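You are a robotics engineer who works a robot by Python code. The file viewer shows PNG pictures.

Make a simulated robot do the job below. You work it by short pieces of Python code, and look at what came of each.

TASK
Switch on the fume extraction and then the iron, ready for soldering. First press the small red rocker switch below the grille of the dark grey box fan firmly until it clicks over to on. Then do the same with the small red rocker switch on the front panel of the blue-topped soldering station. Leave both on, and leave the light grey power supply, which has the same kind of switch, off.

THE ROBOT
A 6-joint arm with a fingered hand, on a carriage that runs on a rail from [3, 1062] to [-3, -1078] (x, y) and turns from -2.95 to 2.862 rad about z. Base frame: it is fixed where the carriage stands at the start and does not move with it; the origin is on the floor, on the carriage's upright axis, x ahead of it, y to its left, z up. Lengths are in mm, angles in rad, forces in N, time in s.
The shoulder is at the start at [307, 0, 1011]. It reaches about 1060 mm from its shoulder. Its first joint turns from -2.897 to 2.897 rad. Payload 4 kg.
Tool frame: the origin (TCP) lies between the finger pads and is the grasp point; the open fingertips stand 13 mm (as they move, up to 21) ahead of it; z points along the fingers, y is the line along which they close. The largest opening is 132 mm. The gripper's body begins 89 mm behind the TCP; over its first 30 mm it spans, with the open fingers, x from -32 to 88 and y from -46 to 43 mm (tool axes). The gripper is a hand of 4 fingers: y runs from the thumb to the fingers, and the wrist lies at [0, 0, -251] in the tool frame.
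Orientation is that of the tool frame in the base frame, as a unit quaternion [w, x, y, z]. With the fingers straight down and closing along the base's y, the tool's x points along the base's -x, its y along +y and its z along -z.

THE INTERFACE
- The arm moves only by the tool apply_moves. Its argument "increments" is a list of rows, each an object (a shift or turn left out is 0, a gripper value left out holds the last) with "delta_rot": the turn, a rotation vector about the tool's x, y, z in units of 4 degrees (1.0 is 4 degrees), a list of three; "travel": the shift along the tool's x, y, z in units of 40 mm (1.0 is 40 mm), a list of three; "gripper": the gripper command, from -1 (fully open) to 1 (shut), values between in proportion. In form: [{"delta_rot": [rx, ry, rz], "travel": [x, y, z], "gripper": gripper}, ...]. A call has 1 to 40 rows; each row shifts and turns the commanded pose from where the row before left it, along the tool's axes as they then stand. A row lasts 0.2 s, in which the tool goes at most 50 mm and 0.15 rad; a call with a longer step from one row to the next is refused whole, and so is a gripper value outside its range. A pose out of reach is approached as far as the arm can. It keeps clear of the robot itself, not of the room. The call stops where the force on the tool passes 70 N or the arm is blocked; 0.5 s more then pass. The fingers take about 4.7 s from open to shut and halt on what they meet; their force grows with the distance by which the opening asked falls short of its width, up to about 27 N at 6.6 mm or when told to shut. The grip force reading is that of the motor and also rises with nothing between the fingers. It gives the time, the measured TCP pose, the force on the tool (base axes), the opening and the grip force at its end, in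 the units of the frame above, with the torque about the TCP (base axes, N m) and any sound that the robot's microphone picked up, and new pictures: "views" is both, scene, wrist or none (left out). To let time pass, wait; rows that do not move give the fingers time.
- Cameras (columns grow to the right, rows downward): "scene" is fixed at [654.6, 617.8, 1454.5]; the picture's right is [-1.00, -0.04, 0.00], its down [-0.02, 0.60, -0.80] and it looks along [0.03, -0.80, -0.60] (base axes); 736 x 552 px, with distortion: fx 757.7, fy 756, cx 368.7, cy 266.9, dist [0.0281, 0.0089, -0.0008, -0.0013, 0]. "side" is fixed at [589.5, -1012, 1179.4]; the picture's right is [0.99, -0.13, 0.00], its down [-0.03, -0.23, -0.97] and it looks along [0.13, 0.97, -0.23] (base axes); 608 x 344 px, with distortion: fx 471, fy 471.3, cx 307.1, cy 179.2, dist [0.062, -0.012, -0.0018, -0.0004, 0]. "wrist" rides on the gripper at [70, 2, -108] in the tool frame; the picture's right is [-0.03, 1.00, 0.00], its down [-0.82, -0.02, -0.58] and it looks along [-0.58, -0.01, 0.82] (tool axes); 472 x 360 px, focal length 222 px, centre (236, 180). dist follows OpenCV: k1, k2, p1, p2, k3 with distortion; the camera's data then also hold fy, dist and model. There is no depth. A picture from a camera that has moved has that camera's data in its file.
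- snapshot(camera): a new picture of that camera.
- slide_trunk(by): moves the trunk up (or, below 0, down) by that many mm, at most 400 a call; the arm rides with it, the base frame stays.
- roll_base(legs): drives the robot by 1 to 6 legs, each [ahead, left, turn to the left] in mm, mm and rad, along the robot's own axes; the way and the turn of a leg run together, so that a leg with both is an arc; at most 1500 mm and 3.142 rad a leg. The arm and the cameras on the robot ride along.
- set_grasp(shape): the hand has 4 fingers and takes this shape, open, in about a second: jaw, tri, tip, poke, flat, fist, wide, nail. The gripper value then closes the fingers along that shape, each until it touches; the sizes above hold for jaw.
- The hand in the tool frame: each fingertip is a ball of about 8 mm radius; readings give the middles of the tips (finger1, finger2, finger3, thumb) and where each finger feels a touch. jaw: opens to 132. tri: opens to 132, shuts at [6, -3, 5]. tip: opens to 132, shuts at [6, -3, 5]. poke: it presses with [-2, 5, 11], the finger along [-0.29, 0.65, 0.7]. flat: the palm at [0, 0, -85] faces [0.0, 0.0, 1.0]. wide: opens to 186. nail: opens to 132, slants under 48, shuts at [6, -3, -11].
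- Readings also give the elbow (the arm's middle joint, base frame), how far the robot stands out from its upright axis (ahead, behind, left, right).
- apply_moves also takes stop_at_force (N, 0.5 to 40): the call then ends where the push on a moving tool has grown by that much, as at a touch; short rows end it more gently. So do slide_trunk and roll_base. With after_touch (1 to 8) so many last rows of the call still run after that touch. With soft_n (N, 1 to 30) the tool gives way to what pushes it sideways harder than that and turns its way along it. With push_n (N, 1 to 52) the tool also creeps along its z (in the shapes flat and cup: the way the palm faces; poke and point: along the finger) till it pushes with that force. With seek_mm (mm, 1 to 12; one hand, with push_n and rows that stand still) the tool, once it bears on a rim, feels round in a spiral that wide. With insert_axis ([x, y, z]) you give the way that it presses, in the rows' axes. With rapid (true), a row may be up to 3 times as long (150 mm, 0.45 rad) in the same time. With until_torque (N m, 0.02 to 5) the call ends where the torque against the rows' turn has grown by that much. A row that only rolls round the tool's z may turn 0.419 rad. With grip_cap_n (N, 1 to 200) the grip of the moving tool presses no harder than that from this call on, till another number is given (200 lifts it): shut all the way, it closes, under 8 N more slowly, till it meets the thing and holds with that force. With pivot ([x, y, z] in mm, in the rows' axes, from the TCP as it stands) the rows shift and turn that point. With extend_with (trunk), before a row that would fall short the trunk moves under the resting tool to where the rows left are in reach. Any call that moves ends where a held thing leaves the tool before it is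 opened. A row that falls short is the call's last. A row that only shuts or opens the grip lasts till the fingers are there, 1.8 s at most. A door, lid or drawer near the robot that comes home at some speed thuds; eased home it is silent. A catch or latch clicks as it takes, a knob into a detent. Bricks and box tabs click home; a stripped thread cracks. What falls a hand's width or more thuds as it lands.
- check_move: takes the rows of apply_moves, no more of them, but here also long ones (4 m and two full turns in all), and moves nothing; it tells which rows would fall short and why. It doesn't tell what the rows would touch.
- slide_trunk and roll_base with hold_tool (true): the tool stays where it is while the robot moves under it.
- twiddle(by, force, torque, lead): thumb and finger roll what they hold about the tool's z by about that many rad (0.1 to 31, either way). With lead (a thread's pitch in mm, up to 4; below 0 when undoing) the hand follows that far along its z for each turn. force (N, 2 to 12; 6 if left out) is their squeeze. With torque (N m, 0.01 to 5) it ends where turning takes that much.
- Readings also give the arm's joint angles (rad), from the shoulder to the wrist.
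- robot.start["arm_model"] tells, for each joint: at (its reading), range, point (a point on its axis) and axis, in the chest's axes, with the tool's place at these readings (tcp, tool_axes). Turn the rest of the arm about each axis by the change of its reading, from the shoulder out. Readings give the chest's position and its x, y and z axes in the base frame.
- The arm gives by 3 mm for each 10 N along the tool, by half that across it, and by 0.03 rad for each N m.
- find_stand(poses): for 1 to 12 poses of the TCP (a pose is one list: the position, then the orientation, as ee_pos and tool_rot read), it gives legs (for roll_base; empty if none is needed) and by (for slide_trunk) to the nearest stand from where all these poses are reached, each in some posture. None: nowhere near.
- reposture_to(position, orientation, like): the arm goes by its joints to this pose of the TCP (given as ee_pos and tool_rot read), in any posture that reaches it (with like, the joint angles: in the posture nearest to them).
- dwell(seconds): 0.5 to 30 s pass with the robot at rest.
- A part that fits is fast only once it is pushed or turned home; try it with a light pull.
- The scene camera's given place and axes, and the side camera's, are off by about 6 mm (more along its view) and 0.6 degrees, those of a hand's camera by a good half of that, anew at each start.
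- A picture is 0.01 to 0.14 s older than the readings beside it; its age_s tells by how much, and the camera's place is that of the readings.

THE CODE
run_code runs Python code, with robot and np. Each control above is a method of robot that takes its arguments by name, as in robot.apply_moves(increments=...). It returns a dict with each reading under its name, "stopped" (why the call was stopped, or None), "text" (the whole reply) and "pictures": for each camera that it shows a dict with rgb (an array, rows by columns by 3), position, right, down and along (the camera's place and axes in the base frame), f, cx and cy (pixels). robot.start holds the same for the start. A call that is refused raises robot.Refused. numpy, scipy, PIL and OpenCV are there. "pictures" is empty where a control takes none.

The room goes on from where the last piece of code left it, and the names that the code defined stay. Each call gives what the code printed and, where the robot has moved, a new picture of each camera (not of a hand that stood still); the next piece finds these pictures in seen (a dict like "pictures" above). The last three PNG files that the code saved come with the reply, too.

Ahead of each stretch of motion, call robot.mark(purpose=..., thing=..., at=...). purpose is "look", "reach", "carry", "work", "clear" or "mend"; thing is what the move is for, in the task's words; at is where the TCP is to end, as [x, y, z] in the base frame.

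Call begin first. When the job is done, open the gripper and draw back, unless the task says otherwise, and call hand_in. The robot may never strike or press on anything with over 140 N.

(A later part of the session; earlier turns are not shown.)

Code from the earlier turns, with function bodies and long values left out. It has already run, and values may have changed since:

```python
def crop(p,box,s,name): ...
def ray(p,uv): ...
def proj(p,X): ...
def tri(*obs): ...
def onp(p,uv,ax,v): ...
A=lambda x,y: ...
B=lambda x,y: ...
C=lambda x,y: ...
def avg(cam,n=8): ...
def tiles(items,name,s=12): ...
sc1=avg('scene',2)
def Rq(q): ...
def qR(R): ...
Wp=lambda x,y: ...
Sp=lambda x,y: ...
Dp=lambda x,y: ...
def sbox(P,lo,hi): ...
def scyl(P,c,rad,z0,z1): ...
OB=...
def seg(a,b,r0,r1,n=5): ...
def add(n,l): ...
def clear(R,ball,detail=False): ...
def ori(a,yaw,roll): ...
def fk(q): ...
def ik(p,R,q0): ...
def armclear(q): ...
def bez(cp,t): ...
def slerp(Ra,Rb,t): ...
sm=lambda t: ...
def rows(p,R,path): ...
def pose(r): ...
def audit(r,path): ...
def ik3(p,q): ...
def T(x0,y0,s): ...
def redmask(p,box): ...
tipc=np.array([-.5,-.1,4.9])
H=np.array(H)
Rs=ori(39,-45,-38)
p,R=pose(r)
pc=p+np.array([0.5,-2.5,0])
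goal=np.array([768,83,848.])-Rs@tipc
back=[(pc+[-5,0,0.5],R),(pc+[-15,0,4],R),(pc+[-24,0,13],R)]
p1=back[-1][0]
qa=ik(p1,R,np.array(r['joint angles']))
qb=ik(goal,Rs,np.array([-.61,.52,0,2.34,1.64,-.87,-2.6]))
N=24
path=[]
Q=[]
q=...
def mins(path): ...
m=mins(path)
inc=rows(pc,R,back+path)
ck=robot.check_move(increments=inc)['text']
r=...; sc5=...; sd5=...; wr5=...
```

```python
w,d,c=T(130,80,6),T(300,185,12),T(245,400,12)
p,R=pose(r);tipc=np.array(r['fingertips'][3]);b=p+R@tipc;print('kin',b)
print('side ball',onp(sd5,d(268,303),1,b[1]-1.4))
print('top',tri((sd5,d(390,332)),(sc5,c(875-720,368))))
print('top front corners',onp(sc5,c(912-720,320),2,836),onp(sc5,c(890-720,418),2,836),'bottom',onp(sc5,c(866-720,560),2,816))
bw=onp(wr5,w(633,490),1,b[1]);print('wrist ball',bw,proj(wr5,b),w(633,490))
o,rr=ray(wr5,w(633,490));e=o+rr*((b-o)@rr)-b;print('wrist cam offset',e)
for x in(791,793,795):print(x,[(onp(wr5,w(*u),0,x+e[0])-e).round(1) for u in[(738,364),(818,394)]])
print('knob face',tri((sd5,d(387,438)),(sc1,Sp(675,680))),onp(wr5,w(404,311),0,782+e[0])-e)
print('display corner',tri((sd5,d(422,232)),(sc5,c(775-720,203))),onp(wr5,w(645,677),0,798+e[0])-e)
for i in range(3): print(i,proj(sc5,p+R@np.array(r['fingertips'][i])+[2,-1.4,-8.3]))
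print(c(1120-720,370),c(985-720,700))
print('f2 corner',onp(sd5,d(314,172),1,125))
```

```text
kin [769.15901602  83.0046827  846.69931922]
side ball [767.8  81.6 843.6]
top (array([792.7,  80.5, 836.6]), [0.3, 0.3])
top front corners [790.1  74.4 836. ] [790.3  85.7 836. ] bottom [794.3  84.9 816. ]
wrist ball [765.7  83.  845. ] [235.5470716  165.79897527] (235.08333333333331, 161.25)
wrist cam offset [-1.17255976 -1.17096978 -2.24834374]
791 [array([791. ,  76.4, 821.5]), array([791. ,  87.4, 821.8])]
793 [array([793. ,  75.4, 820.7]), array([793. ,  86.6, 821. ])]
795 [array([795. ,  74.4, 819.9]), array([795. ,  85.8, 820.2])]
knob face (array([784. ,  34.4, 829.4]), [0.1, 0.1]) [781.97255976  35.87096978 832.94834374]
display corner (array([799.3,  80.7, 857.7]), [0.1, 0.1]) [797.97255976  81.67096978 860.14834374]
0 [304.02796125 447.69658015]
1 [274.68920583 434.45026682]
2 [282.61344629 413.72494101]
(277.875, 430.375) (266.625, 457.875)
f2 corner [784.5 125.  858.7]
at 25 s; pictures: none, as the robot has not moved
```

```python
dlt=np.array([775,80.8,835.5])-b
robot.mark(purpose="reach",thing="red rocker switch of the soldering station",at=(p+dlt).round().tolist())
r=robot.apply_moves(increments=rows(p,R,[(bez([p,p+dlt*[0.2,0.8,0.9],p+dlt],sm(i/4)),R) for i in range(1,5)]))
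p,R=pose(r);b=p+R@np.array(r['fingertips'][3]);print(b,r['stopped'],r['contact_force'])
e=np.array([786.5,80.8,835.5])-b
if not r['stopped'] and abs(e[1])<3 and abs(e[2])<3:
    offs=[np.array([e[0]*i/8,e[1]*min(1,i/2),e[2]*min(1,i/2)]) for i in range(1,9)]
    robot.mark(purpose="work",thing="red rocker switch of the soldering station",at=(p+offs[-1]).round().tolist())
    r=robot.apply_moves(increments=rows(p,R,[(p+o,R) for o in offs]),stop_at_force=6);print(r['text'])
sd6=avg('side',1);sc6=avg('scene',1)
tiles([(sd6,(300,185,360,245)),(sc6,(230,400,290,460))],'b.png',12)
```

```text
[773.65901602  80.6046827  837.29931922] None [0.3, 0.2, 0.3]
clock: 28.7
ee_pos: [779.6, 83.0, 838.4]
tool_rot: [0.324, 0.054, 0.901, -0.285]
contact_force: [-0.1, -0.3, 0.6]
ft_torque: [-0.01, -0.02, 0.02]
opening: 0.0
grasp_force: 0.2
shape: poke
fingertips: [[18.1, 11.2, -32.4], [-18.0, 10.9, -33.1], [-17.9, -11.0, -33.1], [-0.7, 0.2, 5.0]]
touch: [-, -, -, [-8.5, -0.9, 12.4]]
joint angles: [-0.586, 0.564, 0.0, 2.306, 1.593, -0.867, -2.587]
elbow: [524.7, 143.1, 1346.3]
joints allow a turn about the tool's z of: [5.585, -0.349]
trunk travel left (down, up): [-325.0, 303.0]
robot x, y, heading: [-1.4, -5.0, 0.002]
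stands out: [802.0, 300.0, 1293.0, 1308.0]
chest position: [306.9, 0.3, 1010.4]
chest axes: [[1.0, 0.0, 0.0], [0.0, 1.0, 0.0], [0.0, 0.0, 1.0]]
heard: click
stopped in row 8: the force on the tool changed by as much as was asked; the commanded pose now lies on the row's line, as far along as the tool got
at 29 s; pictures: scene, wrist, side, b.png
```

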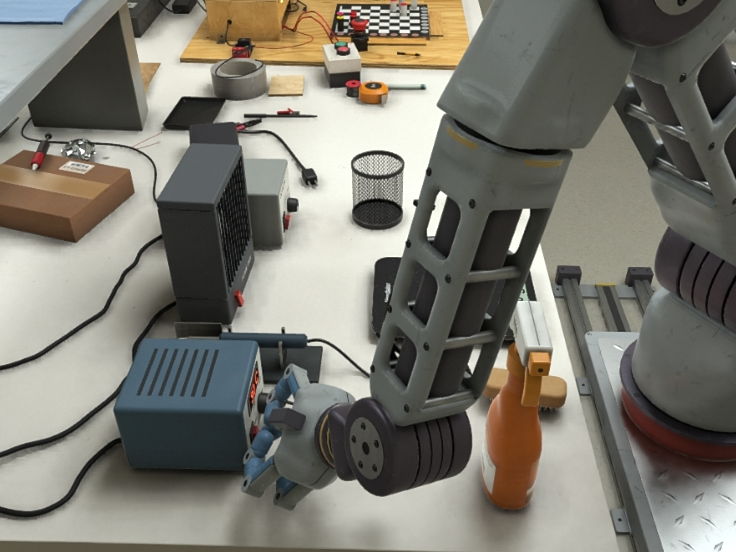

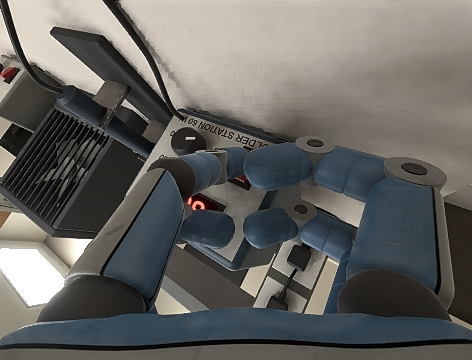

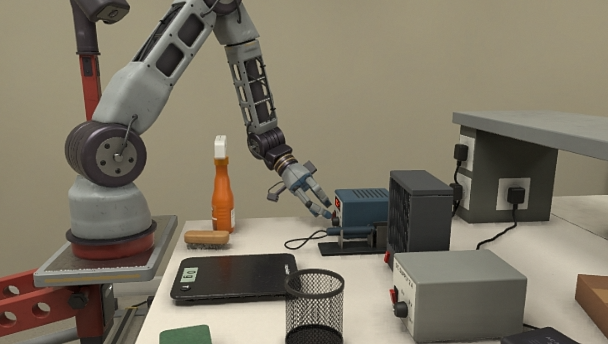

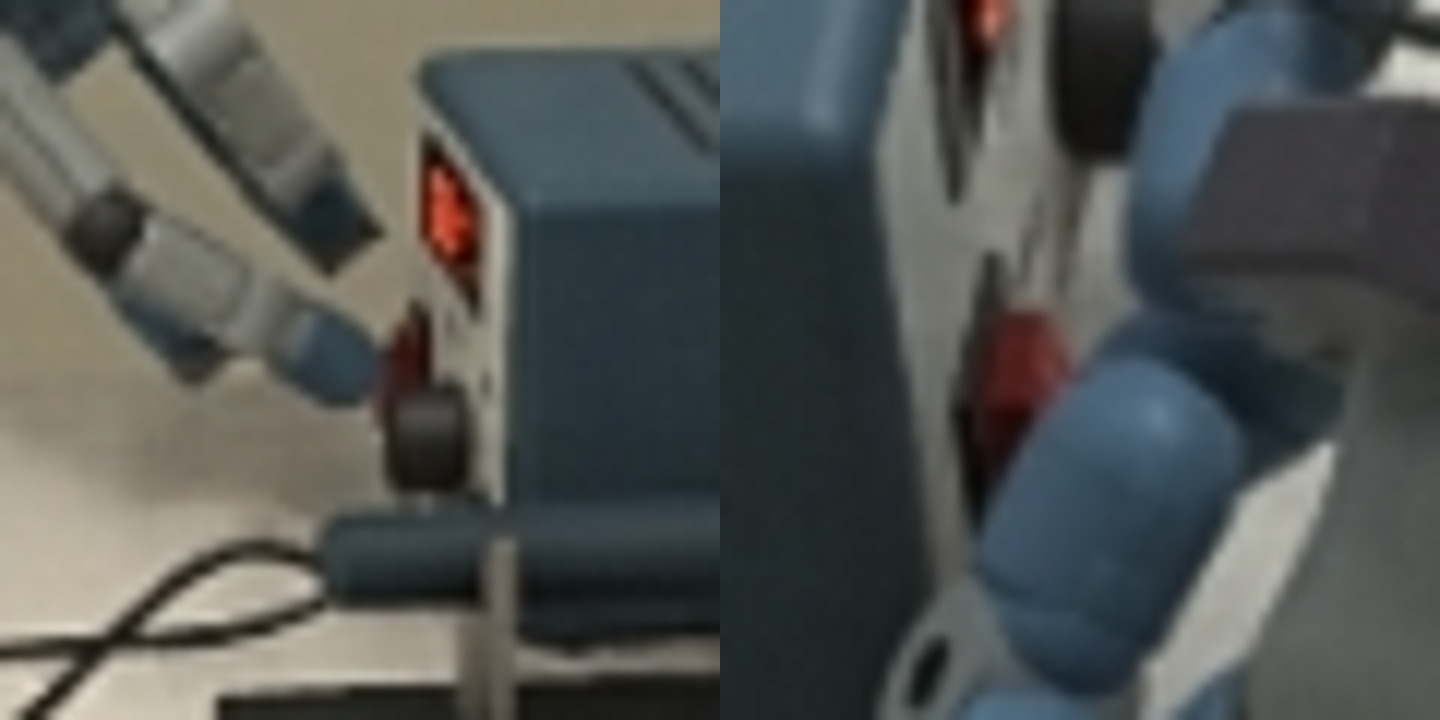

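```python
p,R=pose(r);goal=np.array([750,170,1010.]);Re=ori(48,-45,-15);N=14
path=[(bez([p,p+[-35,12,8],[750,140,930],goal],sm(i/N)),slerp(R,Re,sm((i/N-0.35)/0.65))) for i in range(1,N+1)]
audit(r,path);m=mins(path);print(m)
inc=rows(p,R,path);ck=robot.check_move(increments=inc)['text'];print(ck)
if m['bottle']>25 and 'every row is in reach' in ck:
    robot.mark(purpose="clear",thing="soldering station",at=goal.tolist())
    r=robot.apply_moves(increments=inc);print(r['text'])
    r=robot.set_grasp(shape="jaw");print(r['text'])
    sd7=avg('side',2);sc7=avg('scene',2)
    tiles([(sd7,(315,160,455,330)),(sc7,(215,180,325,460))],'b.png',5)
```

```text
[778.  84. 839.] 2 0.0 [-0.59  0.56 -0.    2.31  1.59 -0.87 -2.58] ('station', (13.4, 'f2')) (45.1, 'bottle')
[774.  85. 840.] 5 0.0 [-0.6   0.55 -0.    2.32  1.6  -0.87 -2.58] ('station', (17.4, 'f2')) (43.3, 'bottle')
[769.  89. 844.] 7 0.0 [-0.61  0.54 -0.    2.32  1.62 -0.87 -2.59] ('station', (23.6, 'f2')) (41.0, 'bottle')
[763.  94. 851.] 10 0.0 [-0.63  0.52 -0.    2.33  1.65 -0.88 -2.61] ('station', (31.2, 'f2')) (39.6, 'bottle')
[758. 101. 863.] 14 0.0 [-0.65  0.49 -0.    2.33  1.69 -0.89 -2.65] ('bottle', (39.3, 'wrist')) (41.7, 'bottle')
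[754. 110. 878.] 18 0.017 [-0.67  0.46 -0.    2.32  1.76 -0.9  -2.69] ('bottle', (43.3, 'wrist')) (49.6, 'bottle')
[752. 120. 897.] 22 0.041 [-0.69  0.41 -0.    2.3   1.84 -0.91 -2.74] ('bottle', (53.7, 'wrist')) (63.8, 'bottle')
[750. 131. 919.] 24 0.058 [-0.7   0.36 -0.    2.26  1.92 -0.92 -2.79] ('station', (68.4, 'th')) (80.5, 'bottle')
[750. 141. 941.] 25 0.068 [-0.72  0.32 -0.    2.23  2.01 -0.94 -2.83] ('bottle', (75.9, 'cam')) (101.2, 'bottle')
[750. 151. 963.] 24 0.071 [-0.72  0.28 -0.    2.19  2.09 -0.96 -2.86] ('bottle', (81.9, 'cam')) (122.9, 'bottle')
[750. 159. 982.] 21 0.067 [-0.73  0.25 -0.    2.15  2.15 -0.99 -2.88] ('bottle', (88.6, 'cam')) (142.8, 'bottle')
[750. 165. 997.] 16 0.057 [-0.73  0.23 -0.    2.12  2.2  -1.   -2.89] ('bottle', (94.7, 'cam')) (144.1, 'bottle')
[ 750.  169. 1006.] 11 0.039 [-0.73  0.21 -0.    2.1   2.23 -1.02 -2.9 ] ('bottle', (99.8, 'cam')) (144.9, 'bottle')
[ 750.  170. 1010.] 4 0.015 [-0.73  0.21  0.    2.09  2.24 -1.02 -2.9 ] ('bottle', (101.9, 'cam')) (145.2, 'bottle')
{'table': 15.9, 'fan': 210.0, 'station': 12.1, 'knob': 28.5, 'stand': 100.6, 'iron': 104.2, 'cord': 41.9, 'scale': 172.4, 'brush': 143.7, 'bottle': 40.7, 'cup': 411.3, 'ps': 374.9}
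every row is in reach
fingertips at the last pose, as now bent (base frame): [[728.0, 201.0, 1021.0], [753.0, 189.0, 1044.0], [741.0, 171.0, 1048.0], [752.0, 168.0, 1006.0]]
clock: 34.2
ee_pos: [748.9, 171.1, 1010.5]
tool_rot: [0.309, 0.24, 0.903, -0.177]
contact_force: [0.5, -0.2, -0.4]
ft_torque: [0.01, 0.02, -0.02]
opening: 0.0
grasp_force: 0.0
shape: poke
fingertips: [[18.1, 11.2, -32.4], [-18.0, 10.9, -33.1], [-17.9, -11.0, -33.1], [-0.7, 0.2, 5.0]]
joint angles: [-0.73, 0.206, 0.0, 2.091, 2.244, -1.019, -2.901]
elbow: [403.1, 83.5, 1418.8]
joints allow a turn about the tool's z of: [5.76, 0.0]
trunk travel left (down, up): [-325.0, 303.0]
robot x, y, heading: [-1.4, -5.0, 0.002]
stands out: [786.0, 300.0, 1293.0, 1308.0]
chest position: [306.9, 0.3, 1010.4]
chest axes: [[1.0, 0.0, 0.0], [0.0, 1.0, 0.0], [0.0, 0.0, 1.0]]
clock: 35.2
ee_pos: [749.0, 171.0, 1010.1]
tool_rot: [0.309, 0.24, 0.903, -0.179]
contact_force: [-0.1, 0.7, -0.4]
ft_torque: [0.02, 0.01, 0.01]
opening: 129.6
grasp_force: 0.1
shape: jaw
fingertips: [[18.1, 69.3, 6.1], [-17.8, 70.5, 6.2], [-18.3, -70.3, 5.7], [16.0, -72.4, 6.6]]
joint angles: [-0.73, 0.208, 0.0, 2.091, 2.244, -1.019, -2.901]
elbow: [403.1, 83.5, 1418.8]
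trunk travel left (down, up): [-325.0, 303.0]
robot x, y, heading: [-1.4, -5.0, 0.002]
stands out: [817.0, 300.0, 1293.0, 1308.0]
chest position: [306.9, 0.3, 1010.4]
chest axes: [[1.0, 0.0, 0.0], [0.0, 1.0, 0.0], [0.0, 0.0, 1.0]]
at 36 s; pictures: scene, wrist, side, b.png
```

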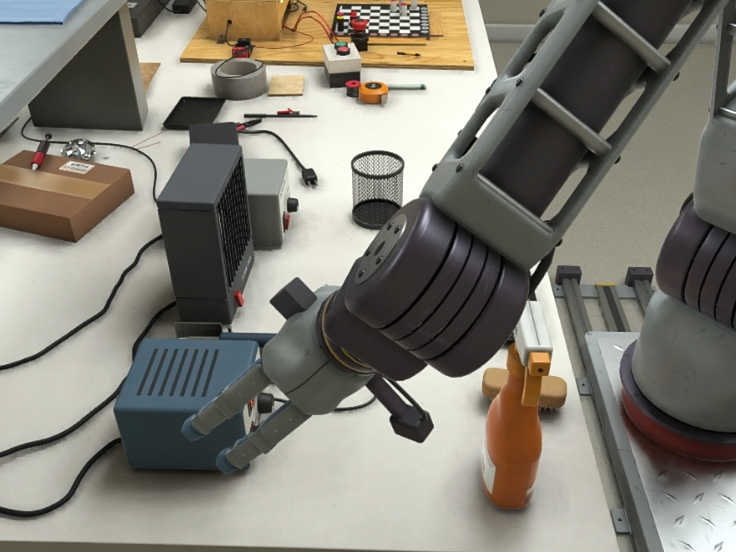

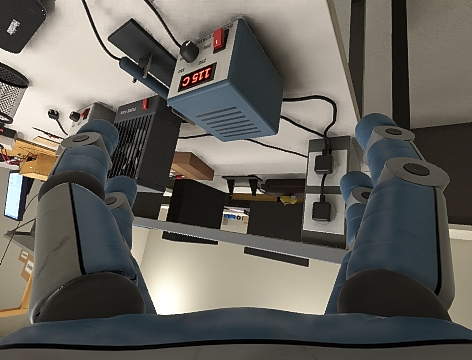

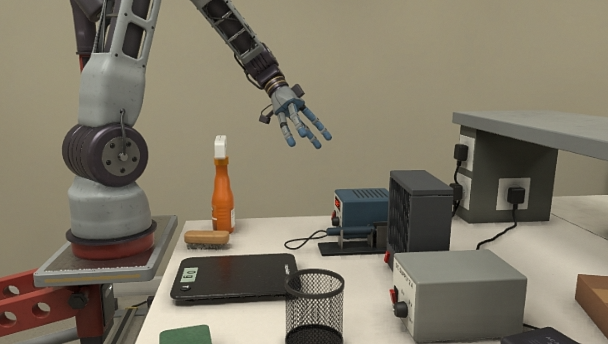

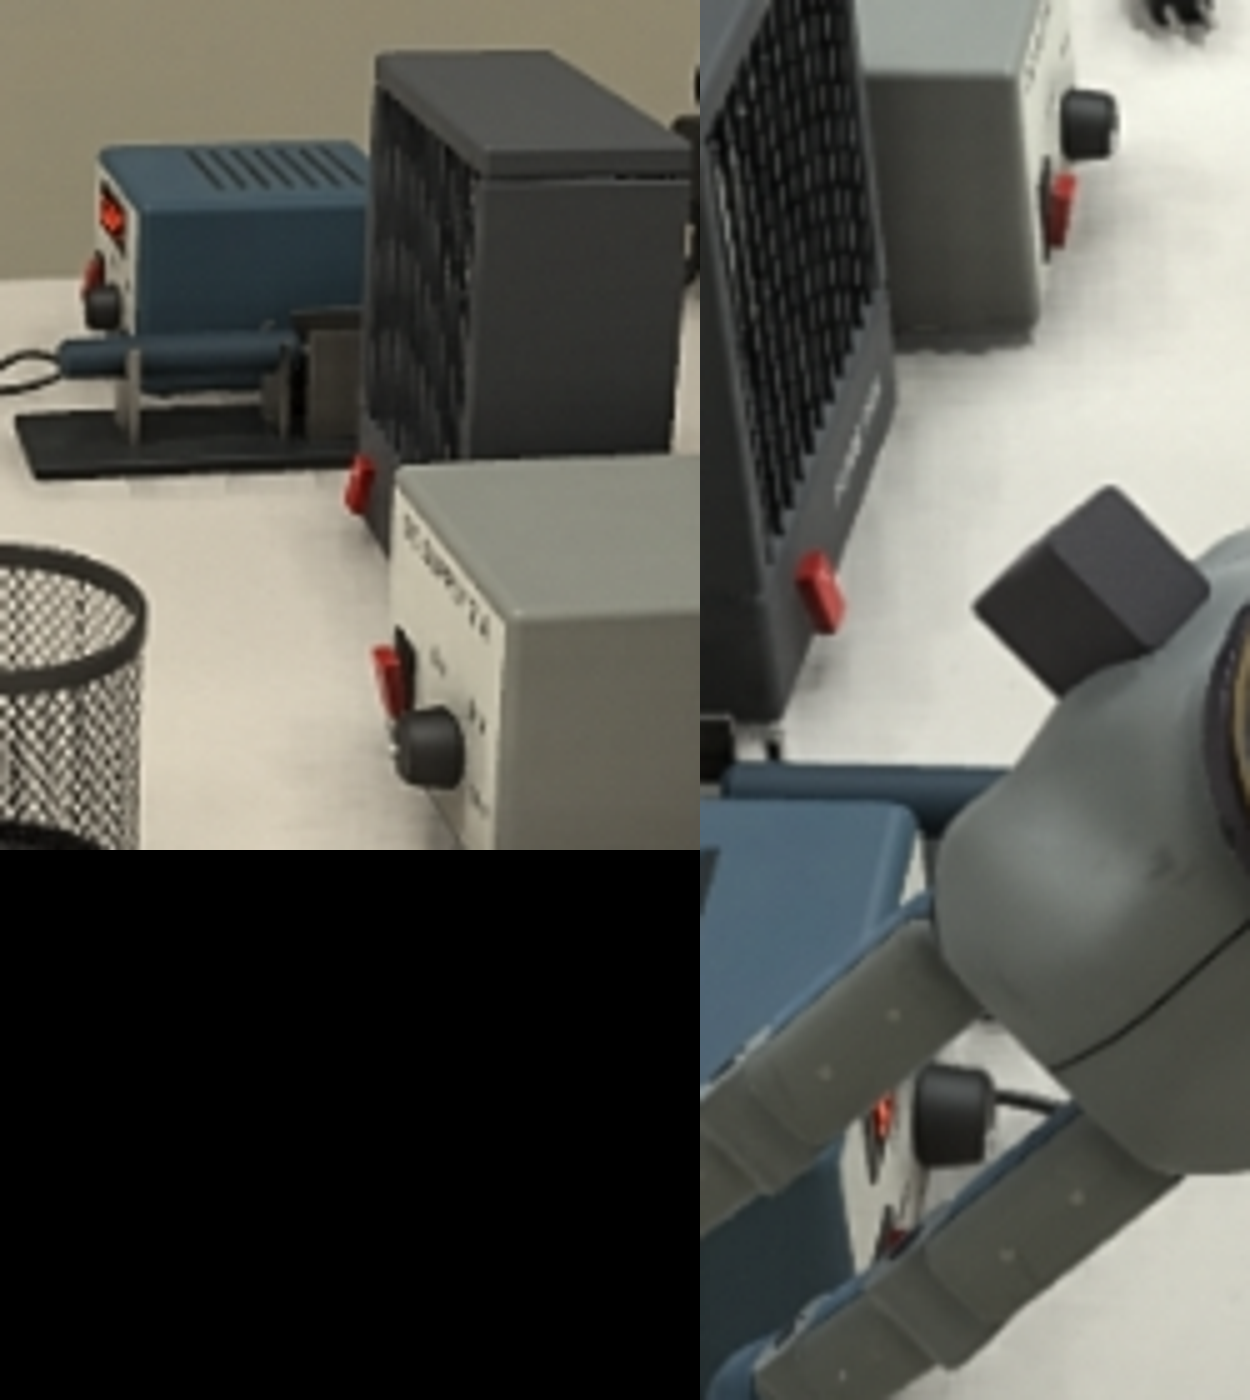

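Request:
hand_in()

```text
Handed in.
```

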